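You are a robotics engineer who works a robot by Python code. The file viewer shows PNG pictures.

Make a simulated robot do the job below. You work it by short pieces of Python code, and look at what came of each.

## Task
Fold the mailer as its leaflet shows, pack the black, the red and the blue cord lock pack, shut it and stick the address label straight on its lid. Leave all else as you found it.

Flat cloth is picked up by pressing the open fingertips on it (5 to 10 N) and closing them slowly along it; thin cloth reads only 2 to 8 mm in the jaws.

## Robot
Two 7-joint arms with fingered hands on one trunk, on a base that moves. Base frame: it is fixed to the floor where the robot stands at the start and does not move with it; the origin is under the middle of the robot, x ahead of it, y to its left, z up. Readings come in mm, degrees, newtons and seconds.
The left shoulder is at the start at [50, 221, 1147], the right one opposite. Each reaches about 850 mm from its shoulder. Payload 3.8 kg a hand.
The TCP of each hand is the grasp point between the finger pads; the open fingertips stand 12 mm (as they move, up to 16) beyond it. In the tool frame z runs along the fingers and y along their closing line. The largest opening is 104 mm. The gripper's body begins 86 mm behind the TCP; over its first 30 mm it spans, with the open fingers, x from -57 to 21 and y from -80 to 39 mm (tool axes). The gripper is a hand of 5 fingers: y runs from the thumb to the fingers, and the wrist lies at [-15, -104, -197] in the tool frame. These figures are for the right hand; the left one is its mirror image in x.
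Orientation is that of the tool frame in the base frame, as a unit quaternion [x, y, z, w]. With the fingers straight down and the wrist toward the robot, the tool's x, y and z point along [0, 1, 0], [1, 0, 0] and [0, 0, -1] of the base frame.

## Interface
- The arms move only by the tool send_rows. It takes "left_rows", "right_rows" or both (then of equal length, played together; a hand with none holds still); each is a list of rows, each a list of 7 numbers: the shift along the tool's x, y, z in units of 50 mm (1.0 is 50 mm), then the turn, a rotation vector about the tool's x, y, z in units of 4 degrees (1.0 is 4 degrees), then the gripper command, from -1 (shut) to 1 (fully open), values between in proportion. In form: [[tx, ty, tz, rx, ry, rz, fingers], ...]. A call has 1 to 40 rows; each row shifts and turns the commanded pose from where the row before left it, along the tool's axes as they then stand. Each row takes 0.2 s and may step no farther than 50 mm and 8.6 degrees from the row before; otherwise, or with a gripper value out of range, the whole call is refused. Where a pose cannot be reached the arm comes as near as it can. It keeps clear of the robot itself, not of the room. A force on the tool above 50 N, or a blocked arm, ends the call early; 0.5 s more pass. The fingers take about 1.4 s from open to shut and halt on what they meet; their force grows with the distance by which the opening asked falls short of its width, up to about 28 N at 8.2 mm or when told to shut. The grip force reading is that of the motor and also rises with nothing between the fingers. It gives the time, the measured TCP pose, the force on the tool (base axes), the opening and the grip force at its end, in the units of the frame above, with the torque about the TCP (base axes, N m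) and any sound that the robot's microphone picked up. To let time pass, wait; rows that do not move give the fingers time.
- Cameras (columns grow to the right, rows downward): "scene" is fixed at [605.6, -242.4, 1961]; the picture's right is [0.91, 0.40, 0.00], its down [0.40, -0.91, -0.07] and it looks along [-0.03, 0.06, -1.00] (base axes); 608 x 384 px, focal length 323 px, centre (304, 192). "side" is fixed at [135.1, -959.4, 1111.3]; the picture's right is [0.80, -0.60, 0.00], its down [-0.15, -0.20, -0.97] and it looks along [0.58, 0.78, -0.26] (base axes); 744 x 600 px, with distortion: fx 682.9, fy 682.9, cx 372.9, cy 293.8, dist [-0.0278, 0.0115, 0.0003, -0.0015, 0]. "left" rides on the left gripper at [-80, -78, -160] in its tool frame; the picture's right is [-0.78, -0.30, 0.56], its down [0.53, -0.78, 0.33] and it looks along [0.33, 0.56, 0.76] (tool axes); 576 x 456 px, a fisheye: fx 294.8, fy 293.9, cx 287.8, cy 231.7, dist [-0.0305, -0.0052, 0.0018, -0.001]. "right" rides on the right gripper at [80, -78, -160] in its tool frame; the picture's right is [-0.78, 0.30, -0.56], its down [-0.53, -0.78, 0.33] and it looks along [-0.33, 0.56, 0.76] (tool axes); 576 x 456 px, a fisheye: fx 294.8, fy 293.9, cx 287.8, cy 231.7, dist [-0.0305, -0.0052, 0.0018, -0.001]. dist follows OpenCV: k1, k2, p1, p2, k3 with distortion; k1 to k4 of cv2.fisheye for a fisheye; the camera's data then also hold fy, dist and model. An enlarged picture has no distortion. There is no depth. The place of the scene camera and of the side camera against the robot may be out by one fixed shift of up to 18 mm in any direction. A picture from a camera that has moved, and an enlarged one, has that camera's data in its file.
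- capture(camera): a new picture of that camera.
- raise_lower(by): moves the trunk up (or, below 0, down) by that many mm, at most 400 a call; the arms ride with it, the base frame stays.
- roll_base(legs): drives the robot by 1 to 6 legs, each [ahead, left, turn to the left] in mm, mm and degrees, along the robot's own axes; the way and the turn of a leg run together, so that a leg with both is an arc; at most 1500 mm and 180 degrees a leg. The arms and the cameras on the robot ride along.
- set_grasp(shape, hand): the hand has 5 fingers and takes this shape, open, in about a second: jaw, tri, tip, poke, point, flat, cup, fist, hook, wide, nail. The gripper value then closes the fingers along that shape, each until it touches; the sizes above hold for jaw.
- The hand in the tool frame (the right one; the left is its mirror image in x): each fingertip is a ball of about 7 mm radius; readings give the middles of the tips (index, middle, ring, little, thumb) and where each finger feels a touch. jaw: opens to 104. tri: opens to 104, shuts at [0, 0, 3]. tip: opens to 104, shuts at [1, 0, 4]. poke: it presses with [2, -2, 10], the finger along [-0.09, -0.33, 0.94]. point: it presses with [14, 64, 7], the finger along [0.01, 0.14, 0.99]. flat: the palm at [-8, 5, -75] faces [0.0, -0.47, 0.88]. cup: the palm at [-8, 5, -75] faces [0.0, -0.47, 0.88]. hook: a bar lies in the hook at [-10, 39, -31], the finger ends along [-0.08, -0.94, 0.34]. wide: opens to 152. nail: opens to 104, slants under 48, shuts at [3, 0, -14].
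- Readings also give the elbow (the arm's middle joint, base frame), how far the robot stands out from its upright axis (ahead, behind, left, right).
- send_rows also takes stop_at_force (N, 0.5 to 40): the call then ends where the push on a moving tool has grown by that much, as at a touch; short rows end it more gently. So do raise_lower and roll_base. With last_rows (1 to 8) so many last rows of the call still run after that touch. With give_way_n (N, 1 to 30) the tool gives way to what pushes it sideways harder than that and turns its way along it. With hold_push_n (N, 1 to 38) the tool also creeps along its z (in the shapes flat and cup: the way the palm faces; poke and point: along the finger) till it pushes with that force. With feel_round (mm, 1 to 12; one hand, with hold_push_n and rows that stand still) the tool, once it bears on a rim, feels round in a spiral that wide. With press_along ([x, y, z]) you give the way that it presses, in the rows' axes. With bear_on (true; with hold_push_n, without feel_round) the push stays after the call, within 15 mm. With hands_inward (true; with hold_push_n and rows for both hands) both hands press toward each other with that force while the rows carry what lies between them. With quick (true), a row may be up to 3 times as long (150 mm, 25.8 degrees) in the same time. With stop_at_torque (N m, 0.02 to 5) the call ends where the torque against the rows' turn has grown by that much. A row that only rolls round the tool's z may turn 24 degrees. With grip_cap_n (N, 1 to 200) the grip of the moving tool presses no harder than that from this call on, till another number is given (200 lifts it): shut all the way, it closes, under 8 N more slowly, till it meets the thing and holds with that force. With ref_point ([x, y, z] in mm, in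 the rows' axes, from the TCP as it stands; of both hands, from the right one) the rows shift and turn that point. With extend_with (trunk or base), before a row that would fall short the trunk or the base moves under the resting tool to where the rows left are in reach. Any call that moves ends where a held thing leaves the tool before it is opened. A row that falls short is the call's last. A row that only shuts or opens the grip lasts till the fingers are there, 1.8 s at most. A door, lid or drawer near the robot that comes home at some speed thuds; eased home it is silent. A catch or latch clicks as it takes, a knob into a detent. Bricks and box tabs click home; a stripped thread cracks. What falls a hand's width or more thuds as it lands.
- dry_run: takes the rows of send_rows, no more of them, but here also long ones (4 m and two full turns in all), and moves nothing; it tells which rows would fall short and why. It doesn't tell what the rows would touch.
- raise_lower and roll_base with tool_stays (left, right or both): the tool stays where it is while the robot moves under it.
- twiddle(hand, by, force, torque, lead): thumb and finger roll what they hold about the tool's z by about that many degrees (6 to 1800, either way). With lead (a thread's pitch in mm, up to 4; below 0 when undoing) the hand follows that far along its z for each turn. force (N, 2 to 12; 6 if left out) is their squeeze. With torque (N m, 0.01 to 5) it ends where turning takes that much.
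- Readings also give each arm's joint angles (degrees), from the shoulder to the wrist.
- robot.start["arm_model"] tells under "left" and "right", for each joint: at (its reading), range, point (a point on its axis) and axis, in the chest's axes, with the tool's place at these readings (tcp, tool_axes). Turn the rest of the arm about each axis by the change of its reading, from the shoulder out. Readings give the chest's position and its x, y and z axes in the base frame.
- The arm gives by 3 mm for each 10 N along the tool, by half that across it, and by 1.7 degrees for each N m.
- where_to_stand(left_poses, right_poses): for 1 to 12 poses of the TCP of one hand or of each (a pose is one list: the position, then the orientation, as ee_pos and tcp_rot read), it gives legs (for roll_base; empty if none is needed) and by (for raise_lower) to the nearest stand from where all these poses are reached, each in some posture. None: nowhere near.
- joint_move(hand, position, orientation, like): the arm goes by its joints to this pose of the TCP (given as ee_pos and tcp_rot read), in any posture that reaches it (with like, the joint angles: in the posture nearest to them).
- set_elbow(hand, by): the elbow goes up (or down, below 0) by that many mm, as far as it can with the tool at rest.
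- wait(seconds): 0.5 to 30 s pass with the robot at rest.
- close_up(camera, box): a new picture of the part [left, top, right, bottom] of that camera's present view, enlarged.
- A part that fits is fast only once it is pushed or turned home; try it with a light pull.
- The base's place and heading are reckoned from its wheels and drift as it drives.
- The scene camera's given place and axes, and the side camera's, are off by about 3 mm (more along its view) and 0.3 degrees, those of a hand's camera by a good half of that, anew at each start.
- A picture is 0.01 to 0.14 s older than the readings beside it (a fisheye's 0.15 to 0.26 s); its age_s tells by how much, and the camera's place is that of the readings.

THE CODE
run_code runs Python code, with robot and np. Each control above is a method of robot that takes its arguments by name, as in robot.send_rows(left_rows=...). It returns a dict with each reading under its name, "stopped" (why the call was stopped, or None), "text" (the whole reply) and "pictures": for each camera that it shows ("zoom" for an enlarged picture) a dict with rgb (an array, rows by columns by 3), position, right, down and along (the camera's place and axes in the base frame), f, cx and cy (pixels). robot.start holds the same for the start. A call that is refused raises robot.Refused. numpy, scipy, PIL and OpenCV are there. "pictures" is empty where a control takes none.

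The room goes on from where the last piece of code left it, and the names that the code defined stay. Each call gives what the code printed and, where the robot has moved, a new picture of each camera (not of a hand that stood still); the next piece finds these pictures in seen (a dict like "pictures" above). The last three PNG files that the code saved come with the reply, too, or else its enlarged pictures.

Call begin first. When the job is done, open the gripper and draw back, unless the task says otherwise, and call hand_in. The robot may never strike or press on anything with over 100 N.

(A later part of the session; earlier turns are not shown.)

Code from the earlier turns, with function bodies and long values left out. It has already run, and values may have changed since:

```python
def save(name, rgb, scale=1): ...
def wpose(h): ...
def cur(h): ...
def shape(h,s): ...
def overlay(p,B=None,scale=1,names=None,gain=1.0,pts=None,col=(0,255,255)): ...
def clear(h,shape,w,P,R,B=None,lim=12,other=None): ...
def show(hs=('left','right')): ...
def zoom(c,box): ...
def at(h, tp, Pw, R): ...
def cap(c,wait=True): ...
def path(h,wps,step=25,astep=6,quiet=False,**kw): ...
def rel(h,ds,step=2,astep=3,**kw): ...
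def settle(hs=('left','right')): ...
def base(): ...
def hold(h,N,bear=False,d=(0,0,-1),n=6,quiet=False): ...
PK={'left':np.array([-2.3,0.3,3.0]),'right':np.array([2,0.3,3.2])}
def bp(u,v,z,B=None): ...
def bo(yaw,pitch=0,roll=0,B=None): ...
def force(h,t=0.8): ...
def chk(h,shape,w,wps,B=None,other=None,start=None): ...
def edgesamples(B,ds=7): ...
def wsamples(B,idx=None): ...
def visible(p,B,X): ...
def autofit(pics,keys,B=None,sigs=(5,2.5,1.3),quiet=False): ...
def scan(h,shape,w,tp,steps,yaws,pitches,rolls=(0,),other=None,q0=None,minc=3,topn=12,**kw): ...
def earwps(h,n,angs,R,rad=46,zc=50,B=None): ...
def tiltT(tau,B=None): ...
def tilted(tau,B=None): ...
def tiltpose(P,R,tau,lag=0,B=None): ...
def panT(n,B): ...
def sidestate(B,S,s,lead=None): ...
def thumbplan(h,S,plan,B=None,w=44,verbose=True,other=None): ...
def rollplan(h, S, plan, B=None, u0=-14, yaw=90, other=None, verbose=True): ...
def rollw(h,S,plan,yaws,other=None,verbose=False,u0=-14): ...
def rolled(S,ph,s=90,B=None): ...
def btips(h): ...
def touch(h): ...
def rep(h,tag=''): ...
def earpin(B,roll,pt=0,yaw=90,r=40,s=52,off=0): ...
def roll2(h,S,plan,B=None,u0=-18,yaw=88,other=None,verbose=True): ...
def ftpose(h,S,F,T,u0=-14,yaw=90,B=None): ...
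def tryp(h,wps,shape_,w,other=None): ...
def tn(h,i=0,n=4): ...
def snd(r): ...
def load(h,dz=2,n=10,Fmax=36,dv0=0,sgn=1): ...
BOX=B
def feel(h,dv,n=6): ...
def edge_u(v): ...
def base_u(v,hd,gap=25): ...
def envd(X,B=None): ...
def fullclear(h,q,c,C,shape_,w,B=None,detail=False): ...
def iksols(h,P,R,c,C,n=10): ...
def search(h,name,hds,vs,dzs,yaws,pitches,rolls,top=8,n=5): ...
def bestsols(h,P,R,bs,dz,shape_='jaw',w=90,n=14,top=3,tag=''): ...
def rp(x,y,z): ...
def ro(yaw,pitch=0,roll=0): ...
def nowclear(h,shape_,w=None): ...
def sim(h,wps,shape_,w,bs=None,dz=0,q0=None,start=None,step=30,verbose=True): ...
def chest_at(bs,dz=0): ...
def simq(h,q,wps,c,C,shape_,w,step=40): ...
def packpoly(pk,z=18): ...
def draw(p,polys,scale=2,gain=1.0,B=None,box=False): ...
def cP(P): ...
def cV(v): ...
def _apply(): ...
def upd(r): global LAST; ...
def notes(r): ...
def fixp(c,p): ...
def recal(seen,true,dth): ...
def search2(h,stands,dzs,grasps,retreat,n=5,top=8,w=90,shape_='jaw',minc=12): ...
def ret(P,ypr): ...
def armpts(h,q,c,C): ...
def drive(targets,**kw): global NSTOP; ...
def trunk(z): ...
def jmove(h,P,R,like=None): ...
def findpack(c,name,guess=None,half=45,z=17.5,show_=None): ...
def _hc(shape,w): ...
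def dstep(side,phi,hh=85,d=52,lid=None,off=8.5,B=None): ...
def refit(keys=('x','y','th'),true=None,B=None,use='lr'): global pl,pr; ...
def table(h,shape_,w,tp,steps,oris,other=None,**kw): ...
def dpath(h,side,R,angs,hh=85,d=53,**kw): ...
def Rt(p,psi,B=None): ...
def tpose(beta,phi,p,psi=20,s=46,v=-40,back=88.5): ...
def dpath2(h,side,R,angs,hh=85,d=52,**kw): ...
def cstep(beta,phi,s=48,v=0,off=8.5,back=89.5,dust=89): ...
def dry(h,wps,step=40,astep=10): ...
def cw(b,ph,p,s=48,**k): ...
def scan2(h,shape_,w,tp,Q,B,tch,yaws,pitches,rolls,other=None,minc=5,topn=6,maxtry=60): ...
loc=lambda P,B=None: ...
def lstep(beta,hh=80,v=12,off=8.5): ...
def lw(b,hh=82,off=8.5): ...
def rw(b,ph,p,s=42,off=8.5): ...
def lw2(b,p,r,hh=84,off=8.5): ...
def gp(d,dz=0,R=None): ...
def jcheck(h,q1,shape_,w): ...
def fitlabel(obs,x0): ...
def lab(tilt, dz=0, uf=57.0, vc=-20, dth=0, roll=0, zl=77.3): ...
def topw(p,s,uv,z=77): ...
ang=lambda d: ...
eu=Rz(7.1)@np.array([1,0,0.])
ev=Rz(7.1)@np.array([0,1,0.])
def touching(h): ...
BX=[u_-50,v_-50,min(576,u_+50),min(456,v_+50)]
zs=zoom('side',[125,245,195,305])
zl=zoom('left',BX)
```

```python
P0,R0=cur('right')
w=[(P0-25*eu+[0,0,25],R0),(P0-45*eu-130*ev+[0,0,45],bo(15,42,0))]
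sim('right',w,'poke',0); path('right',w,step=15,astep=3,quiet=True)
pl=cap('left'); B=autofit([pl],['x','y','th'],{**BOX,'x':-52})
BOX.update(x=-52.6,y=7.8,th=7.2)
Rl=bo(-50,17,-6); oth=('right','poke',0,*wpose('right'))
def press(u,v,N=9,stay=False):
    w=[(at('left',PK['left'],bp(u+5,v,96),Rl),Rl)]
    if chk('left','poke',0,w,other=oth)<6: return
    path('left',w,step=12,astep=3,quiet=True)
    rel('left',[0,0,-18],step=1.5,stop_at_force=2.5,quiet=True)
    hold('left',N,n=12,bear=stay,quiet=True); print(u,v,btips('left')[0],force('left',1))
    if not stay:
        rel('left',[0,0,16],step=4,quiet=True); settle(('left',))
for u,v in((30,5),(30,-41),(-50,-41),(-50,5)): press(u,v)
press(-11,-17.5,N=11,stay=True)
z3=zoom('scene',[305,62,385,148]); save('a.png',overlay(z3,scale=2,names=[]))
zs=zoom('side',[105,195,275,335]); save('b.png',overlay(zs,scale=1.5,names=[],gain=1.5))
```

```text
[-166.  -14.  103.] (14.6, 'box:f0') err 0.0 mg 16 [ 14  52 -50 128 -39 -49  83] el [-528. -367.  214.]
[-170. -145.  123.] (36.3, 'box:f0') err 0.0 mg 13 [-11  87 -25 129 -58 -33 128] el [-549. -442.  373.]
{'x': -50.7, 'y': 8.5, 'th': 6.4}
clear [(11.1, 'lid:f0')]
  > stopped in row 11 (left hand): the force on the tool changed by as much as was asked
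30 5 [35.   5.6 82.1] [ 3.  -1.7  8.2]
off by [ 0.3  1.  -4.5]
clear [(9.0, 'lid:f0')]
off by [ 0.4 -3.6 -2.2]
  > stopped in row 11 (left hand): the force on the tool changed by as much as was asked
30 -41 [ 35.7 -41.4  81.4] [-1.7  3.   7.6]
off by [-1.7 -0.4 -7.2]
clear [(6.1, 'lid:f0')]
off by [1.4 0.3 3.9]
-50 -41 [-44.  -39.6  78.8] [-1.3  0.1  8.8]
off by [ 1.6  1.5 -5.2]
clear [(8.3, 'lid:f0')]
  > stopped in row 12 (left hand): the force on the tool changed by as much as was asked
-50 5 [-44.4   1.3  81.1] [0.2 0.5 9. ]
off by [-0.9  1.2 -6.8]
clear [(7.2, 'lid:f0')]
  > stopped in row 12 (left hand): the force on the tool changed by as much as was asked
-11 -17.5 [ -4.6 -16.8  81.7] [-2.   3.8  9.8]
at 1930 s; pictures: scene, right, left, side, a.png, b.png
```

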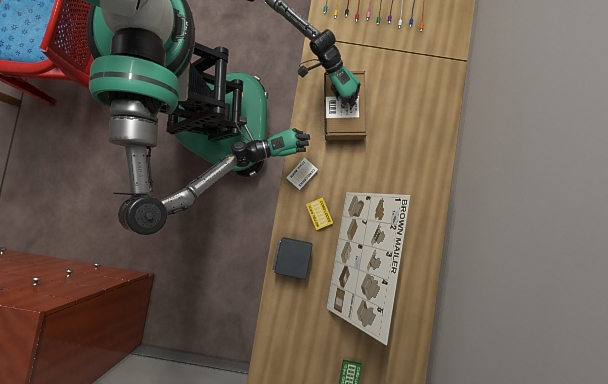

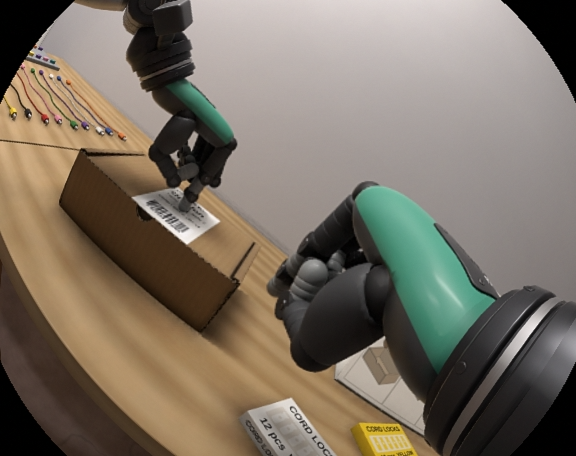

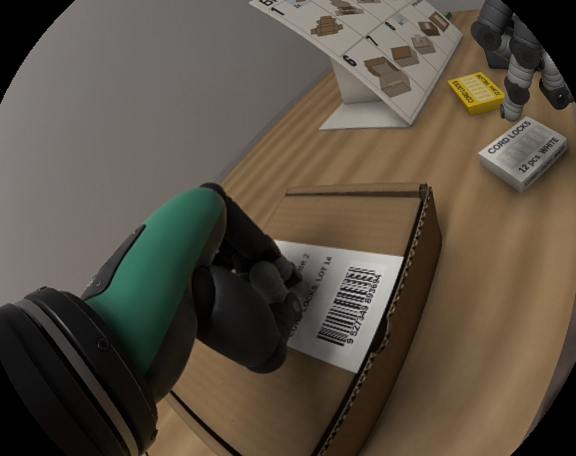

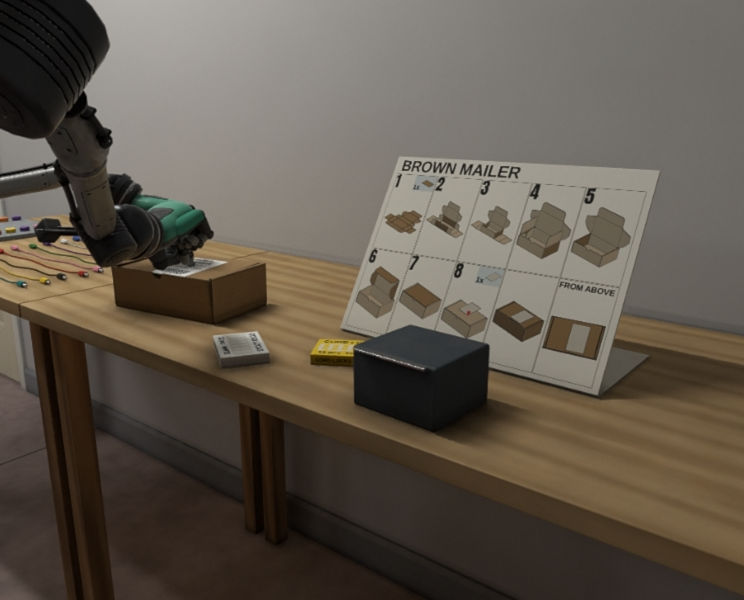

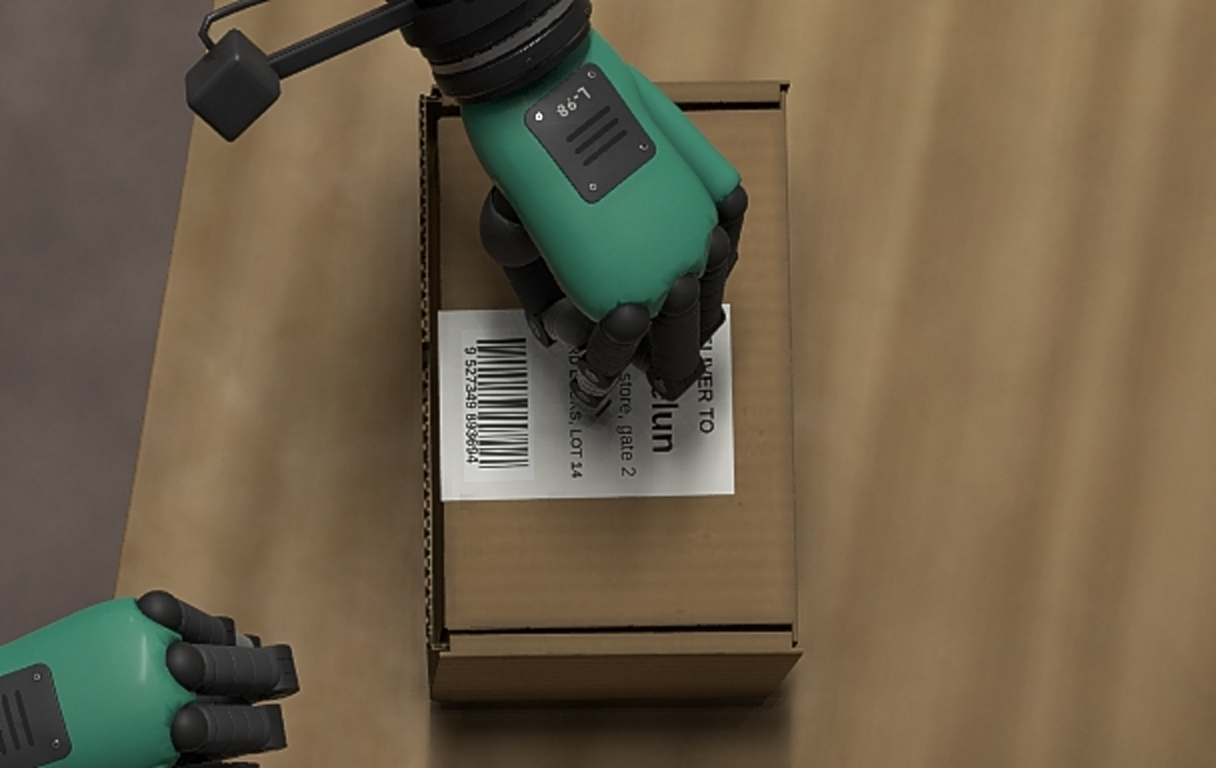

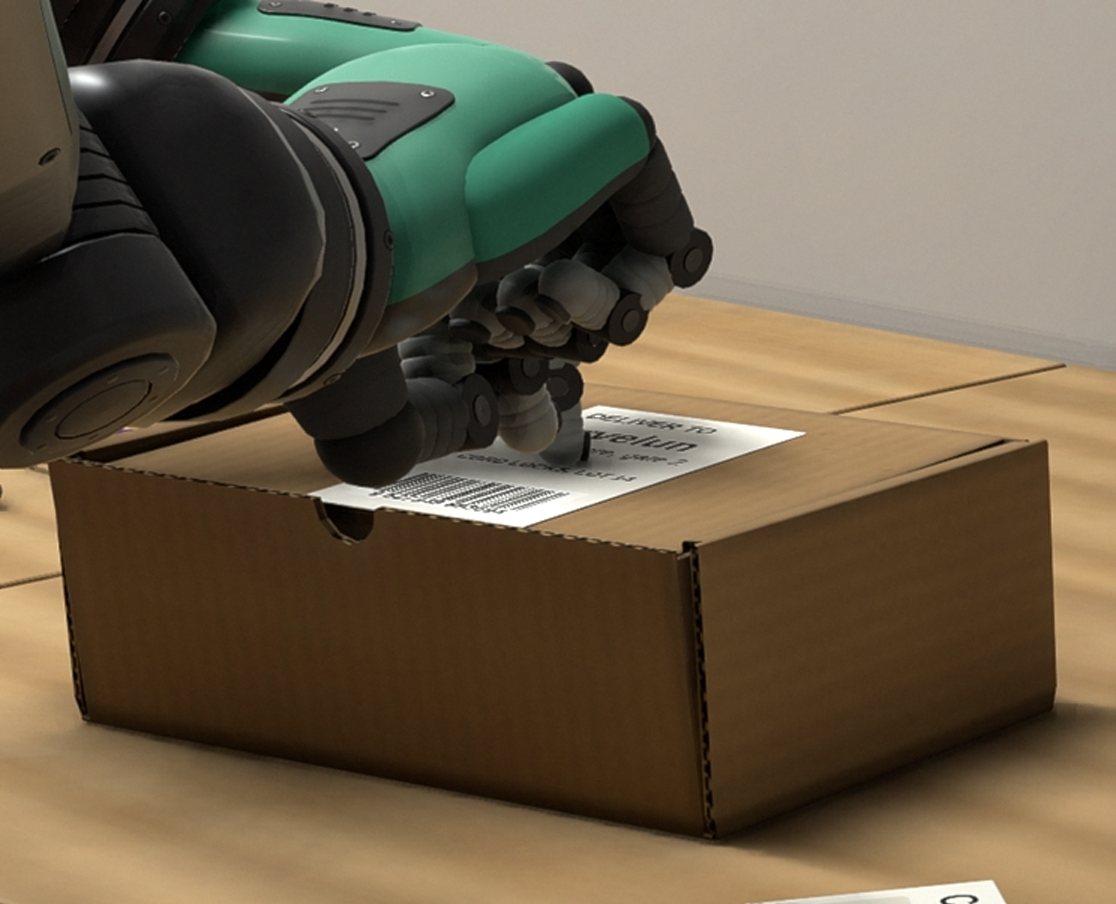

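```python
Rn=bo(15,52,0); oth=('left','poke',0,*wpose('left'))
w=[(at('right',PK['right'],bp(-105,-75,90),Rn),Rn),(at('right',PK['right'],bp(-88,-66,63),Rn),Rn)]
c=chk('right','poke',0,w,other=oth); sim('right',w,'poke',0); dry('right',w)
print(clear('right','poke',0,at('right',PK['right'],bp(-76,-66,63),Rn),Rn,lim=25,other=oth))
if c>5:
    path('right',w,step=10,astep=3)
    rel('right',14*eu,step=0.8,stop_at_force=2.0); print(btips('right')[0],force('right',1))
    zl=zoom('left',[360,170,470,280]); save('a.png',np.clip(zl['rgb']*1.3,0,255),1.3)
    z3=zoom('scene',[305,62,385,148]); save('b.png',overlay(z3,scale=2,names=[]))
```

```text
clear [(23.0, 'front:f0'), (1.5, 'front:f0')]
[-149.  -83.   92.] (22.5, 'box:f0') err 0.0 mg 18 [  1  61 -37 118 -76 -31 123] el [-563. -398.  250.]
[-133.  -72.   65.] (1.0, 'box:f0') err 0.0 mg 29 [  2  53 -37 111 -83 -27 125] el [-563. -374.  217.]
3 every row is in reach
right fingertips at the last pose, as now bent (base frame): [[507.0, 60.0, 845.0], [481.0, 26.0, 873.0], [484.0, 8.0, 875.0], [486.0, -6.0, 879.0], [476.0, 41.0, 870.0]]
{'front': ('f0', -8), 'lid': ('f0', 0), 'tuck': ('f0', -4), 'sideR': ('f3', 16), 'spineR': ('f3', 20), 'inR': ('f3', 20), 'efR': ('f3', 16)}
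at 1930 s; pictures: scene, side
```

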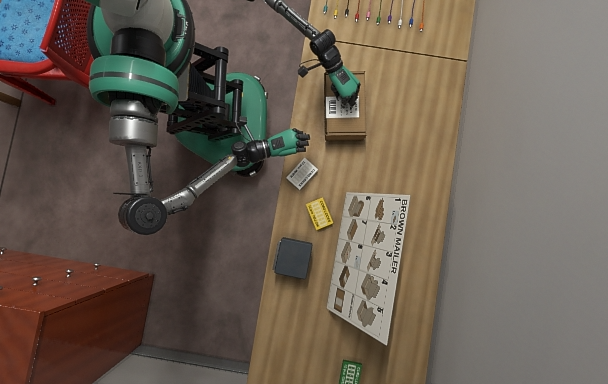

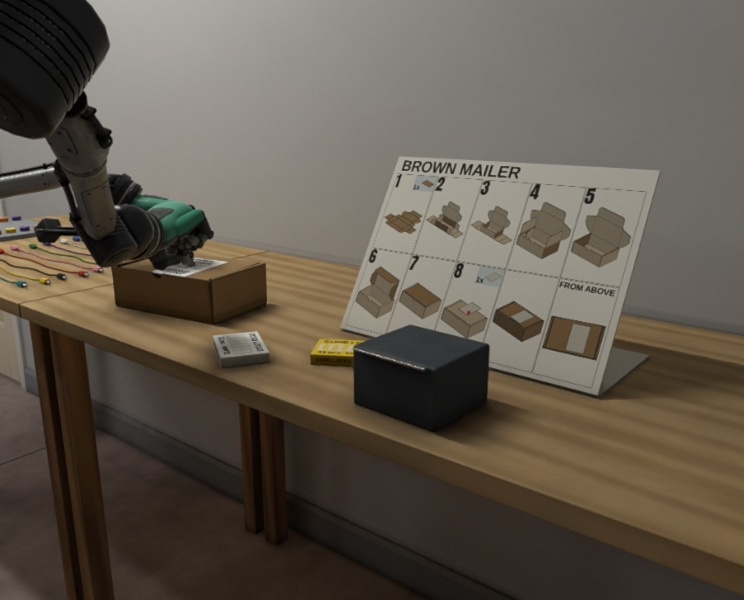

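```python
settle(); show(); print(base())
a=zoom('scene',[305,62,385,148]); b=zoom('side',[105,195,275,335])
save('a.png',a['rgb']); save('b.png',b['rgb']); save('c.png',cap('right')['rgb'],1.5)
```

```text
L P [-54.   -7.8  84.2] ypr [-43.1  17.6  -6.3] F [-3.1  3.4 10.3] w 0.0 idx [-55.1  -9.5  81.5] th [-66.4   1.8 123.8] el [-407  320  207] q [ 49   8 -50  74  45 -45  -3] {'touch': [[2.6, 2.8, 8.7], None, None, None, None]}
R P [-173.4 -143.6  125.3] ypr [21.7 42.2 -0.1] F [ 0.  -0.2 -0.4] w 0.1 idx [-172.5 -140.6  122.8] th [-203.6 -148.9  154.1] el [-547 -441  377] q [  5  88 -42 130 -58 -35 128] 
(array([-642.6,   63.3]), 4.6, array([-648.,   65.,  411.]))
at 1931 s; pictures: scene, side, a.png, b.png, c.png
```

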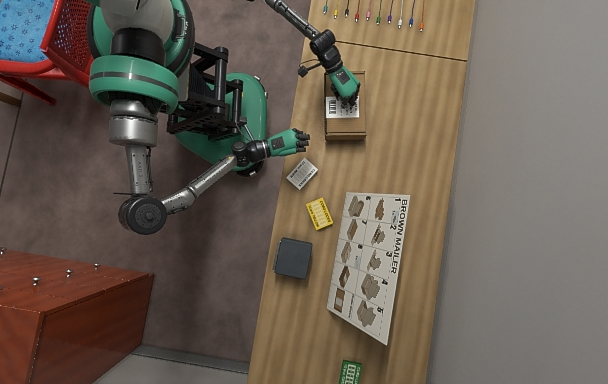

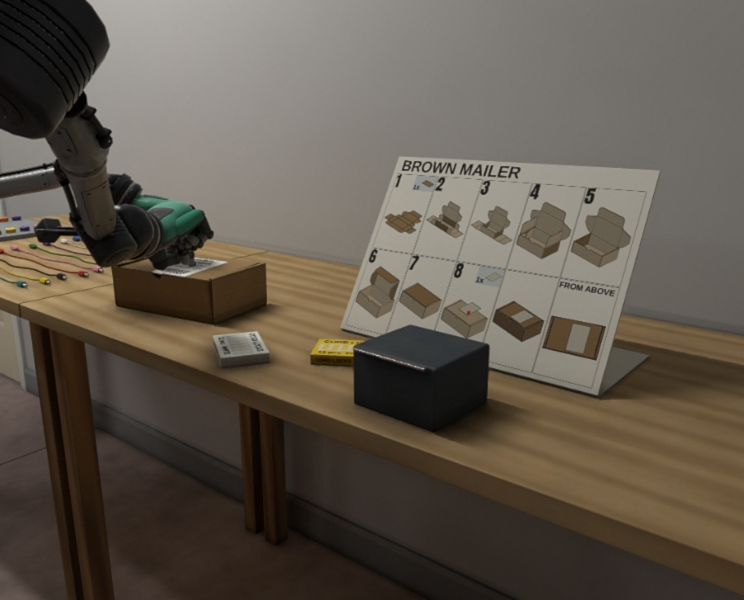

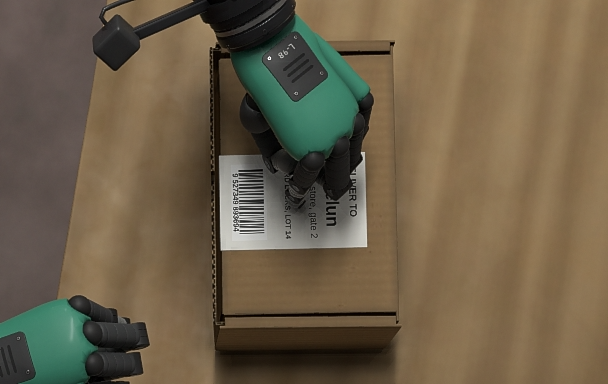

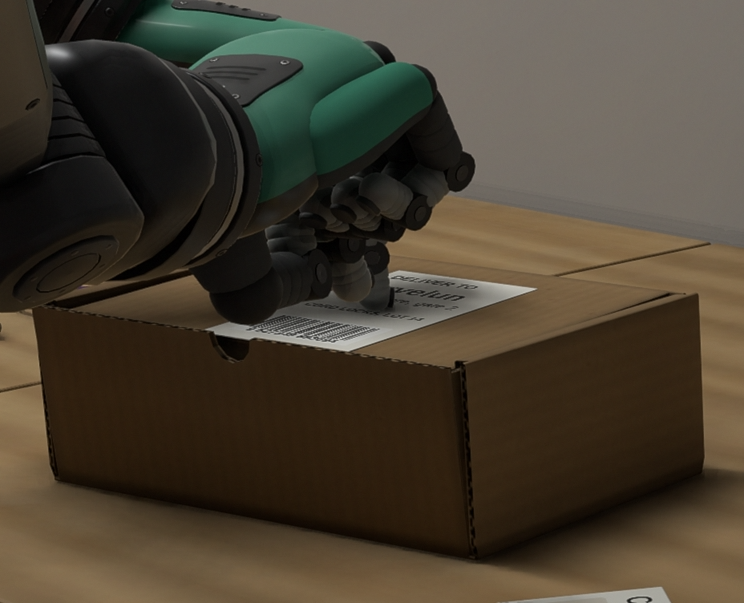

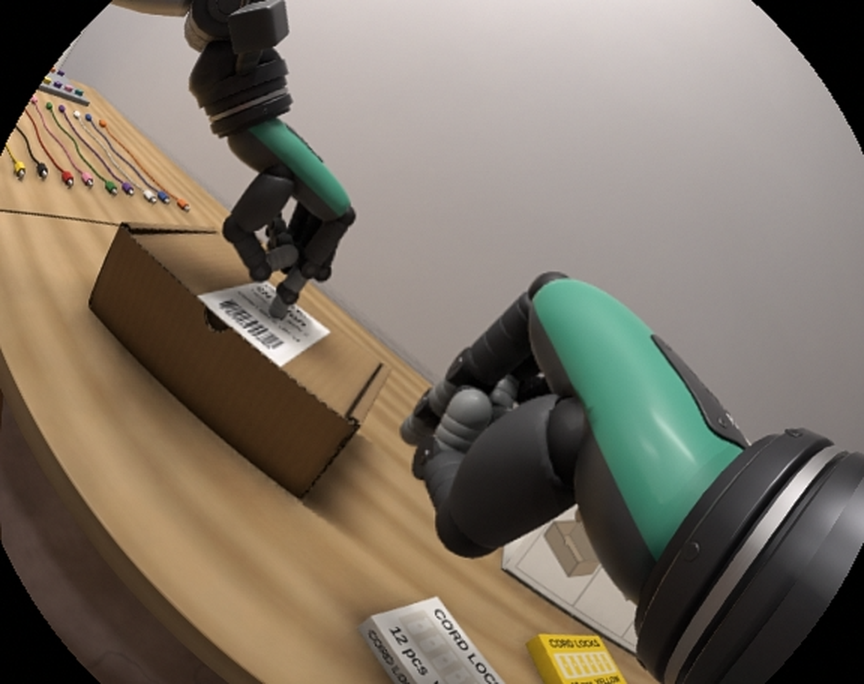

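```python
rel('left',[0,0,16],step=2); settle(); show('left')
rel('left',[-10,30,50],step=8); settle(); show('left')
a=zoom('scene',[305,62,385,148]); b=zoom('side',[105,195,275,335]); c=zoom('side',[480,270,630,385])
save('a.png',a['rgb']); save('b.png',b['rgb']); save('c.png',c['rgb'])
```

```text
off by [-0.5  0.1 -9.4]
L P [-54.5  -7.7  90.8] ypr [-43.   16.9  -6.2] F [-0.9 -1.1  0.5] w 0.0 idx [-56.4 -11.2  88.3] th [-66.6   1.5 130.6] el [-406  321  210] q [ 50   8 -49  75  45 -47  -2] 
L P [-54.4  -7.8  91. ] ypr [-42.9  16.9  -6.1] F [-0.4 -0.2  0.8] w 0.0 idx [-56.3 -11.4  88.5] th [-66.6   1.3 130.8] el [-408  321  208] q [ 50   8 -49  75  45 -47  -2] 
L P [-62.1  21.8 141.8] ypr [-42.9  16.9  -6.1] F [-0.3  0.2  0. ] w 0.0 idx [-64.   18.2 139.3] th [-74.3  30.9 181.6] el [-407  348  217] q [ 51  13 -46  85  47 -54   1] 
L P [-62.1  21.5 141.6] ypr [-42.9  16.9  -6.1] F [1.  0.2 0.3] w 0.0 idx [-64.   17.9 139.1] th [-74.2  30.6 181.4] el [-407  348  217] q [ 51  13 -46  85  47 -54   1]
at 1937 s; pictures: scene, left, side, a.png, b.png, c.png
```

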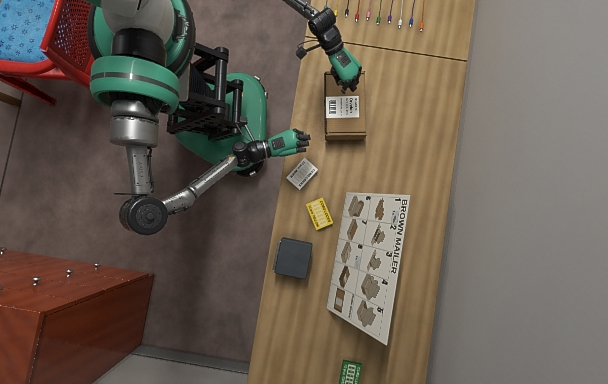

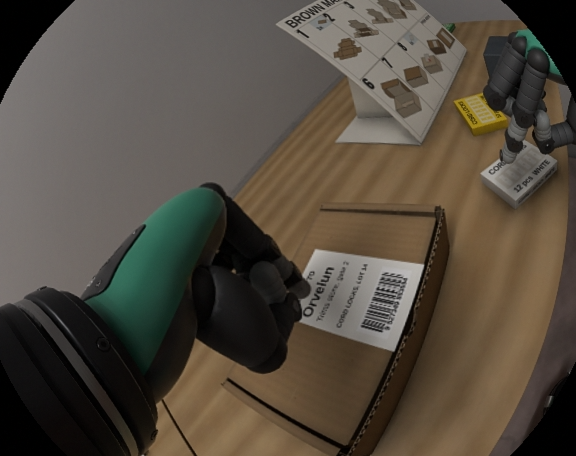

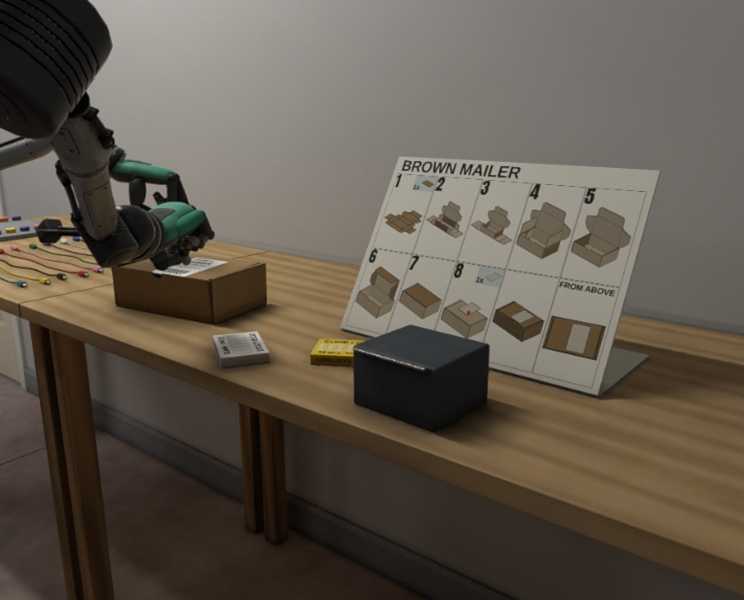

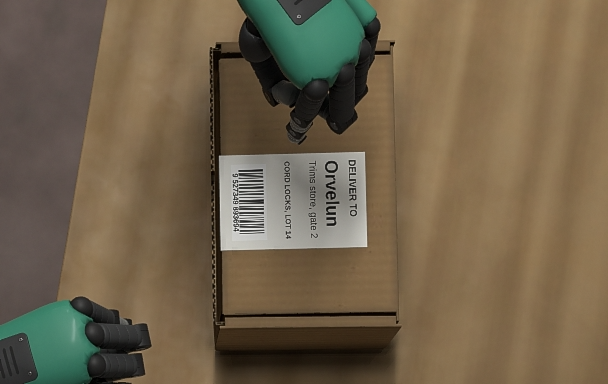

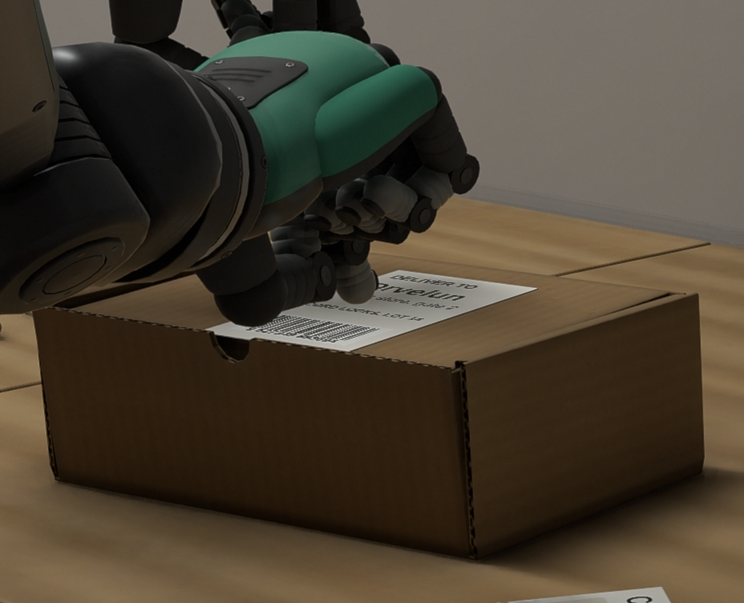

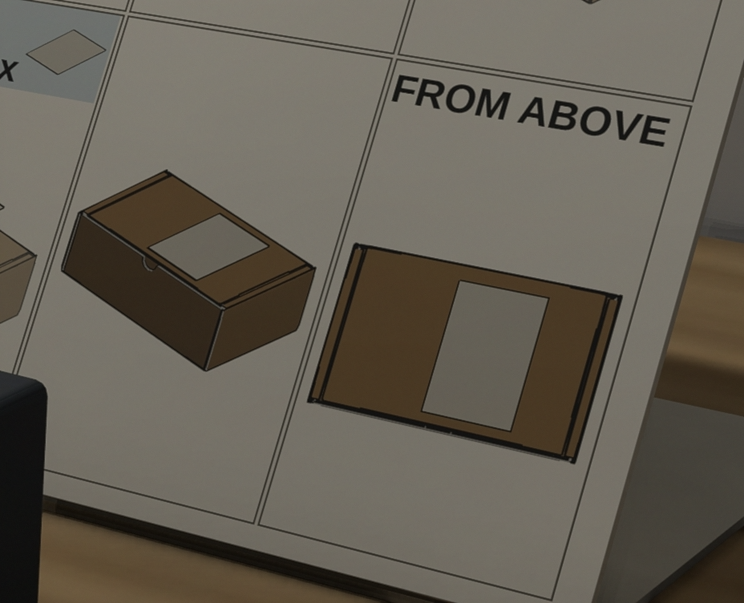

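```python
trunk(520); show()
drive([(-720,57,None)]); show()
```

```text
(array([-642.6,   63.3]), 4.6, array([-669.,   63.,  522.])) [-372.0, 84.0]
L P [-62.6  22.5 250.7] ypr [-43.   17.3  -6. ] F [-0.3  0.7  0.8] w 0.0 idx [-64.5  19.  248.2] th [-75.   31.8 290.4] el [-426  327  329] q [ 46   9 -42  79  46 -54  -6] 
R P [-171.5 -143.3  232.4] ypr [21.6 42.1  0. ] F [ 0.4  0.4 -0.5] w 0.1 idx [-170.5 -140.3  229.9] th [-201.6 -148.7  261.3] el [-573 -438  453] q [ -7  81 -30 126 -54 -29 120] 
(array([-722.1,   55.9]), 4.2, array([-746.,   58.,  520.]))
L P [-138.5   16.2  251.2] ypr [-43.   17.   -6.1] F [-0.2 -0.5  0.5] w 0.0 idx [-140.5   12.7  248.7] th [-150.7   25.5  291. ] el [-503  321  329] q [ 46   9 -42  78  47 -54  -6] 
R P [-248.2 -149.6  233.5] ypr [21.6 42.1  0. ] F [ 0.1 -0.1  0.6] w 0.1 idx [-247.2 -146.6  231. ] th [-278.3 -155.   262.4] el [-651 -447  453] q [ -7  81 -30 126 -54 -29 120]
at 1941 s; pictures: scene, right, left, side
```

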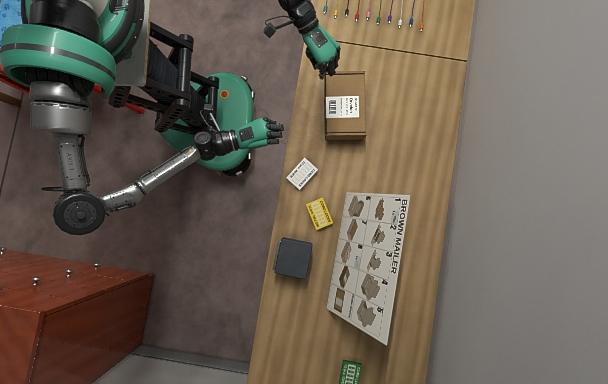

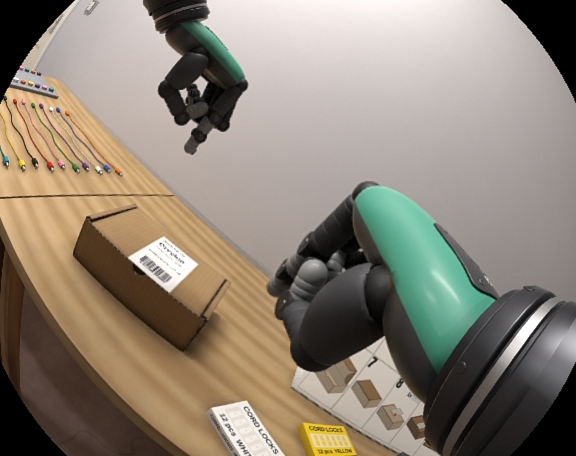

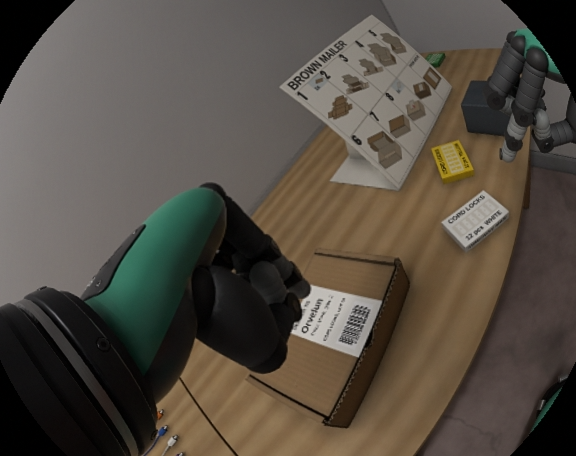

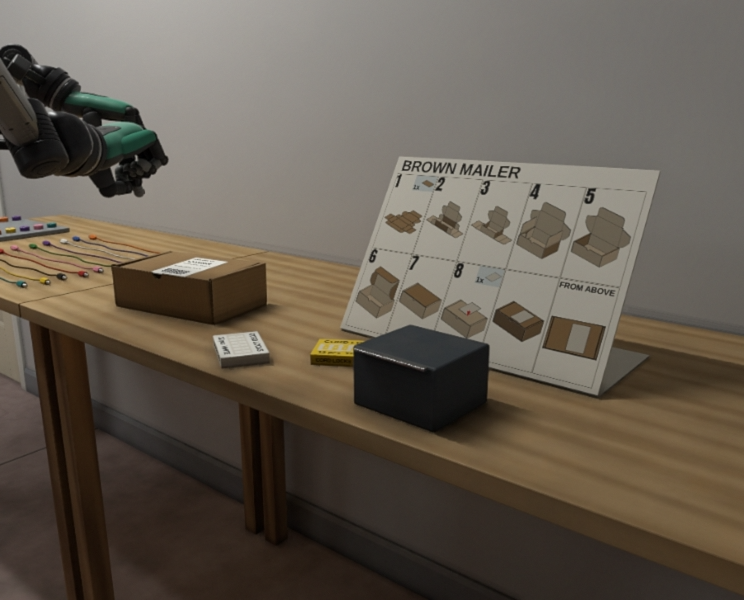

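```python
shape('left','jaw'); shape('right','jaw')
r=upd(robot.wait(seconds=30)); notes(r); settle(); show()
a=zoom('scene',[305,62,385,148]); b=zoom('side',[105,215,275,335]); c=zoom('right',[50,170,260,370])
save('a.png',a['rgb']); save('b.png',b['rgb']); save('c.png',c['rgb'])
```

```text
L P [-138.6   16.3  251.4] ypr [-43.   17.   -6.1] F [-0.3 -0.  -0.2] w 98.3 idx [-102.   -24.5  264.4] th [-181.7   52.3  232. ] el [-503  321  329] q [ 46   9 -42  78  47 -54  -6] 
R P [-247.2 -149.5  233.8] ypr [21.6 42.1  0. ] F [-1.3  0.2  0.5] w 99.1 idx [-206.9 -127.2  270.4] th [-287.8 -165.1  192. ] el [-651 -447  453] q [ -7  81 -30 126 -54 -29 120]
at 1974 s; pictures: scene, right, left, side, a.png, b.png, c.png
```

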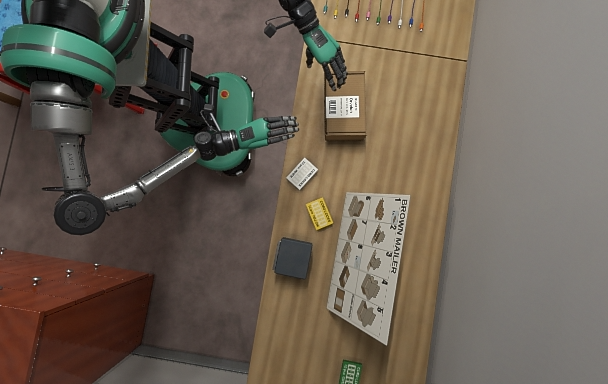

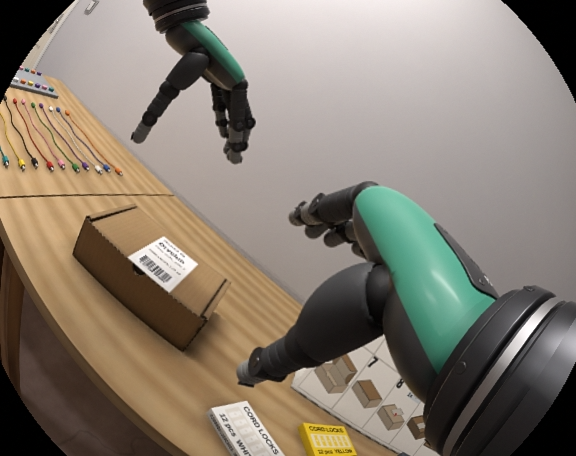

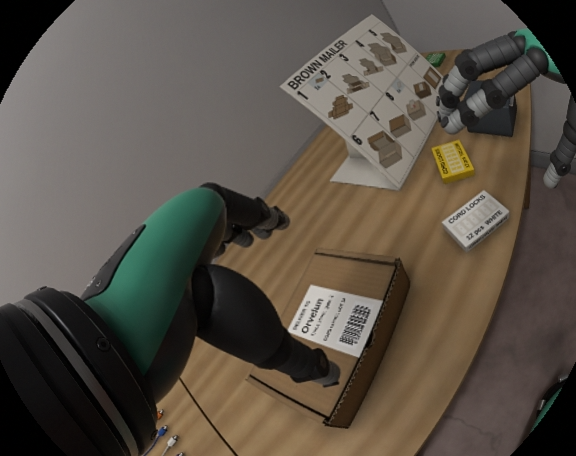

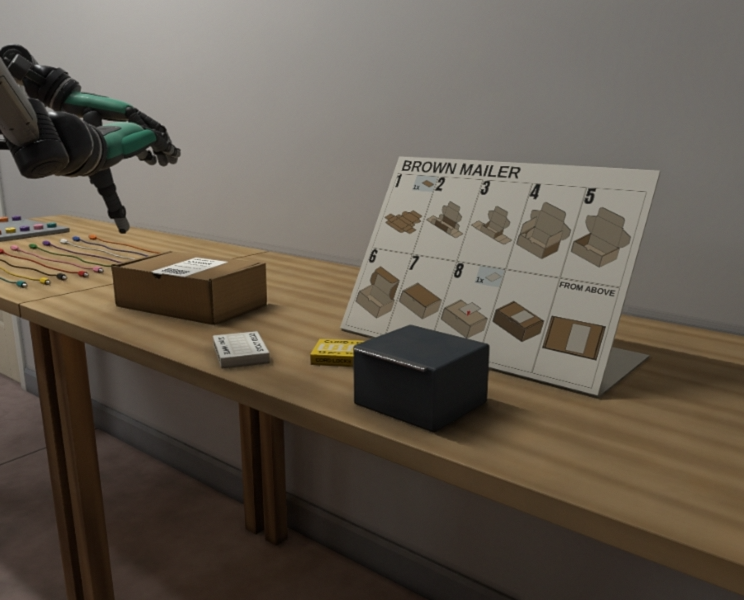

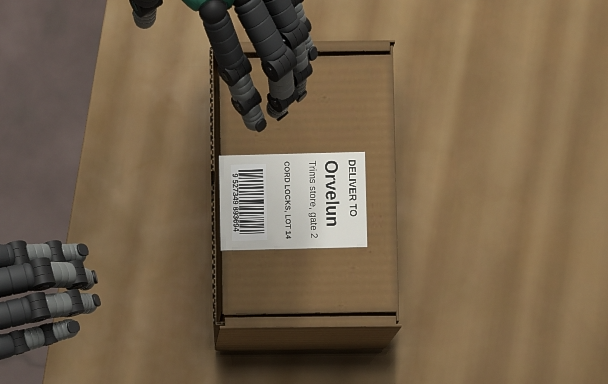

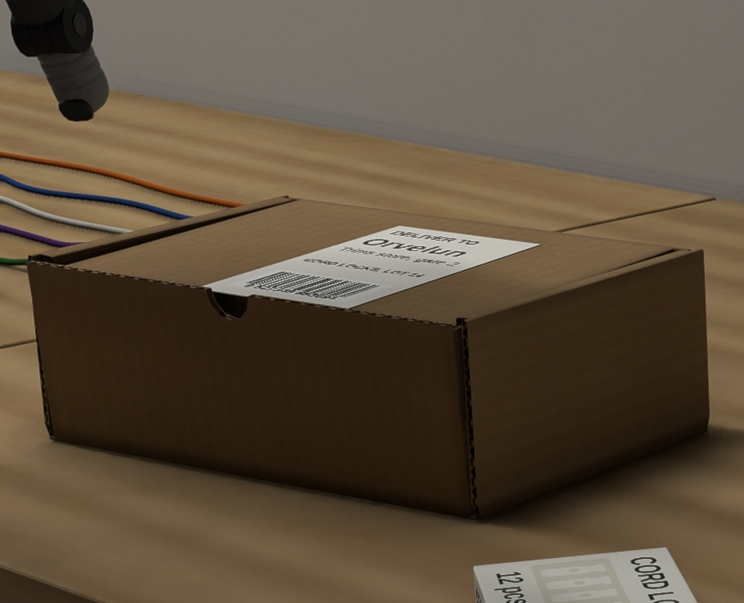

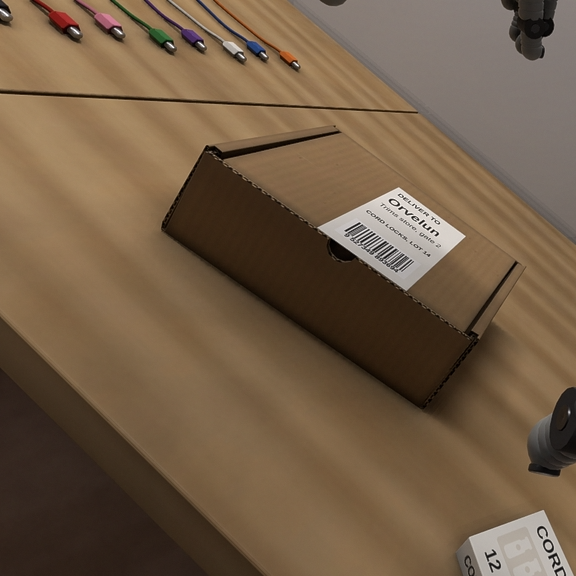

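Request:
hand_in()

```text
Handed in.
```

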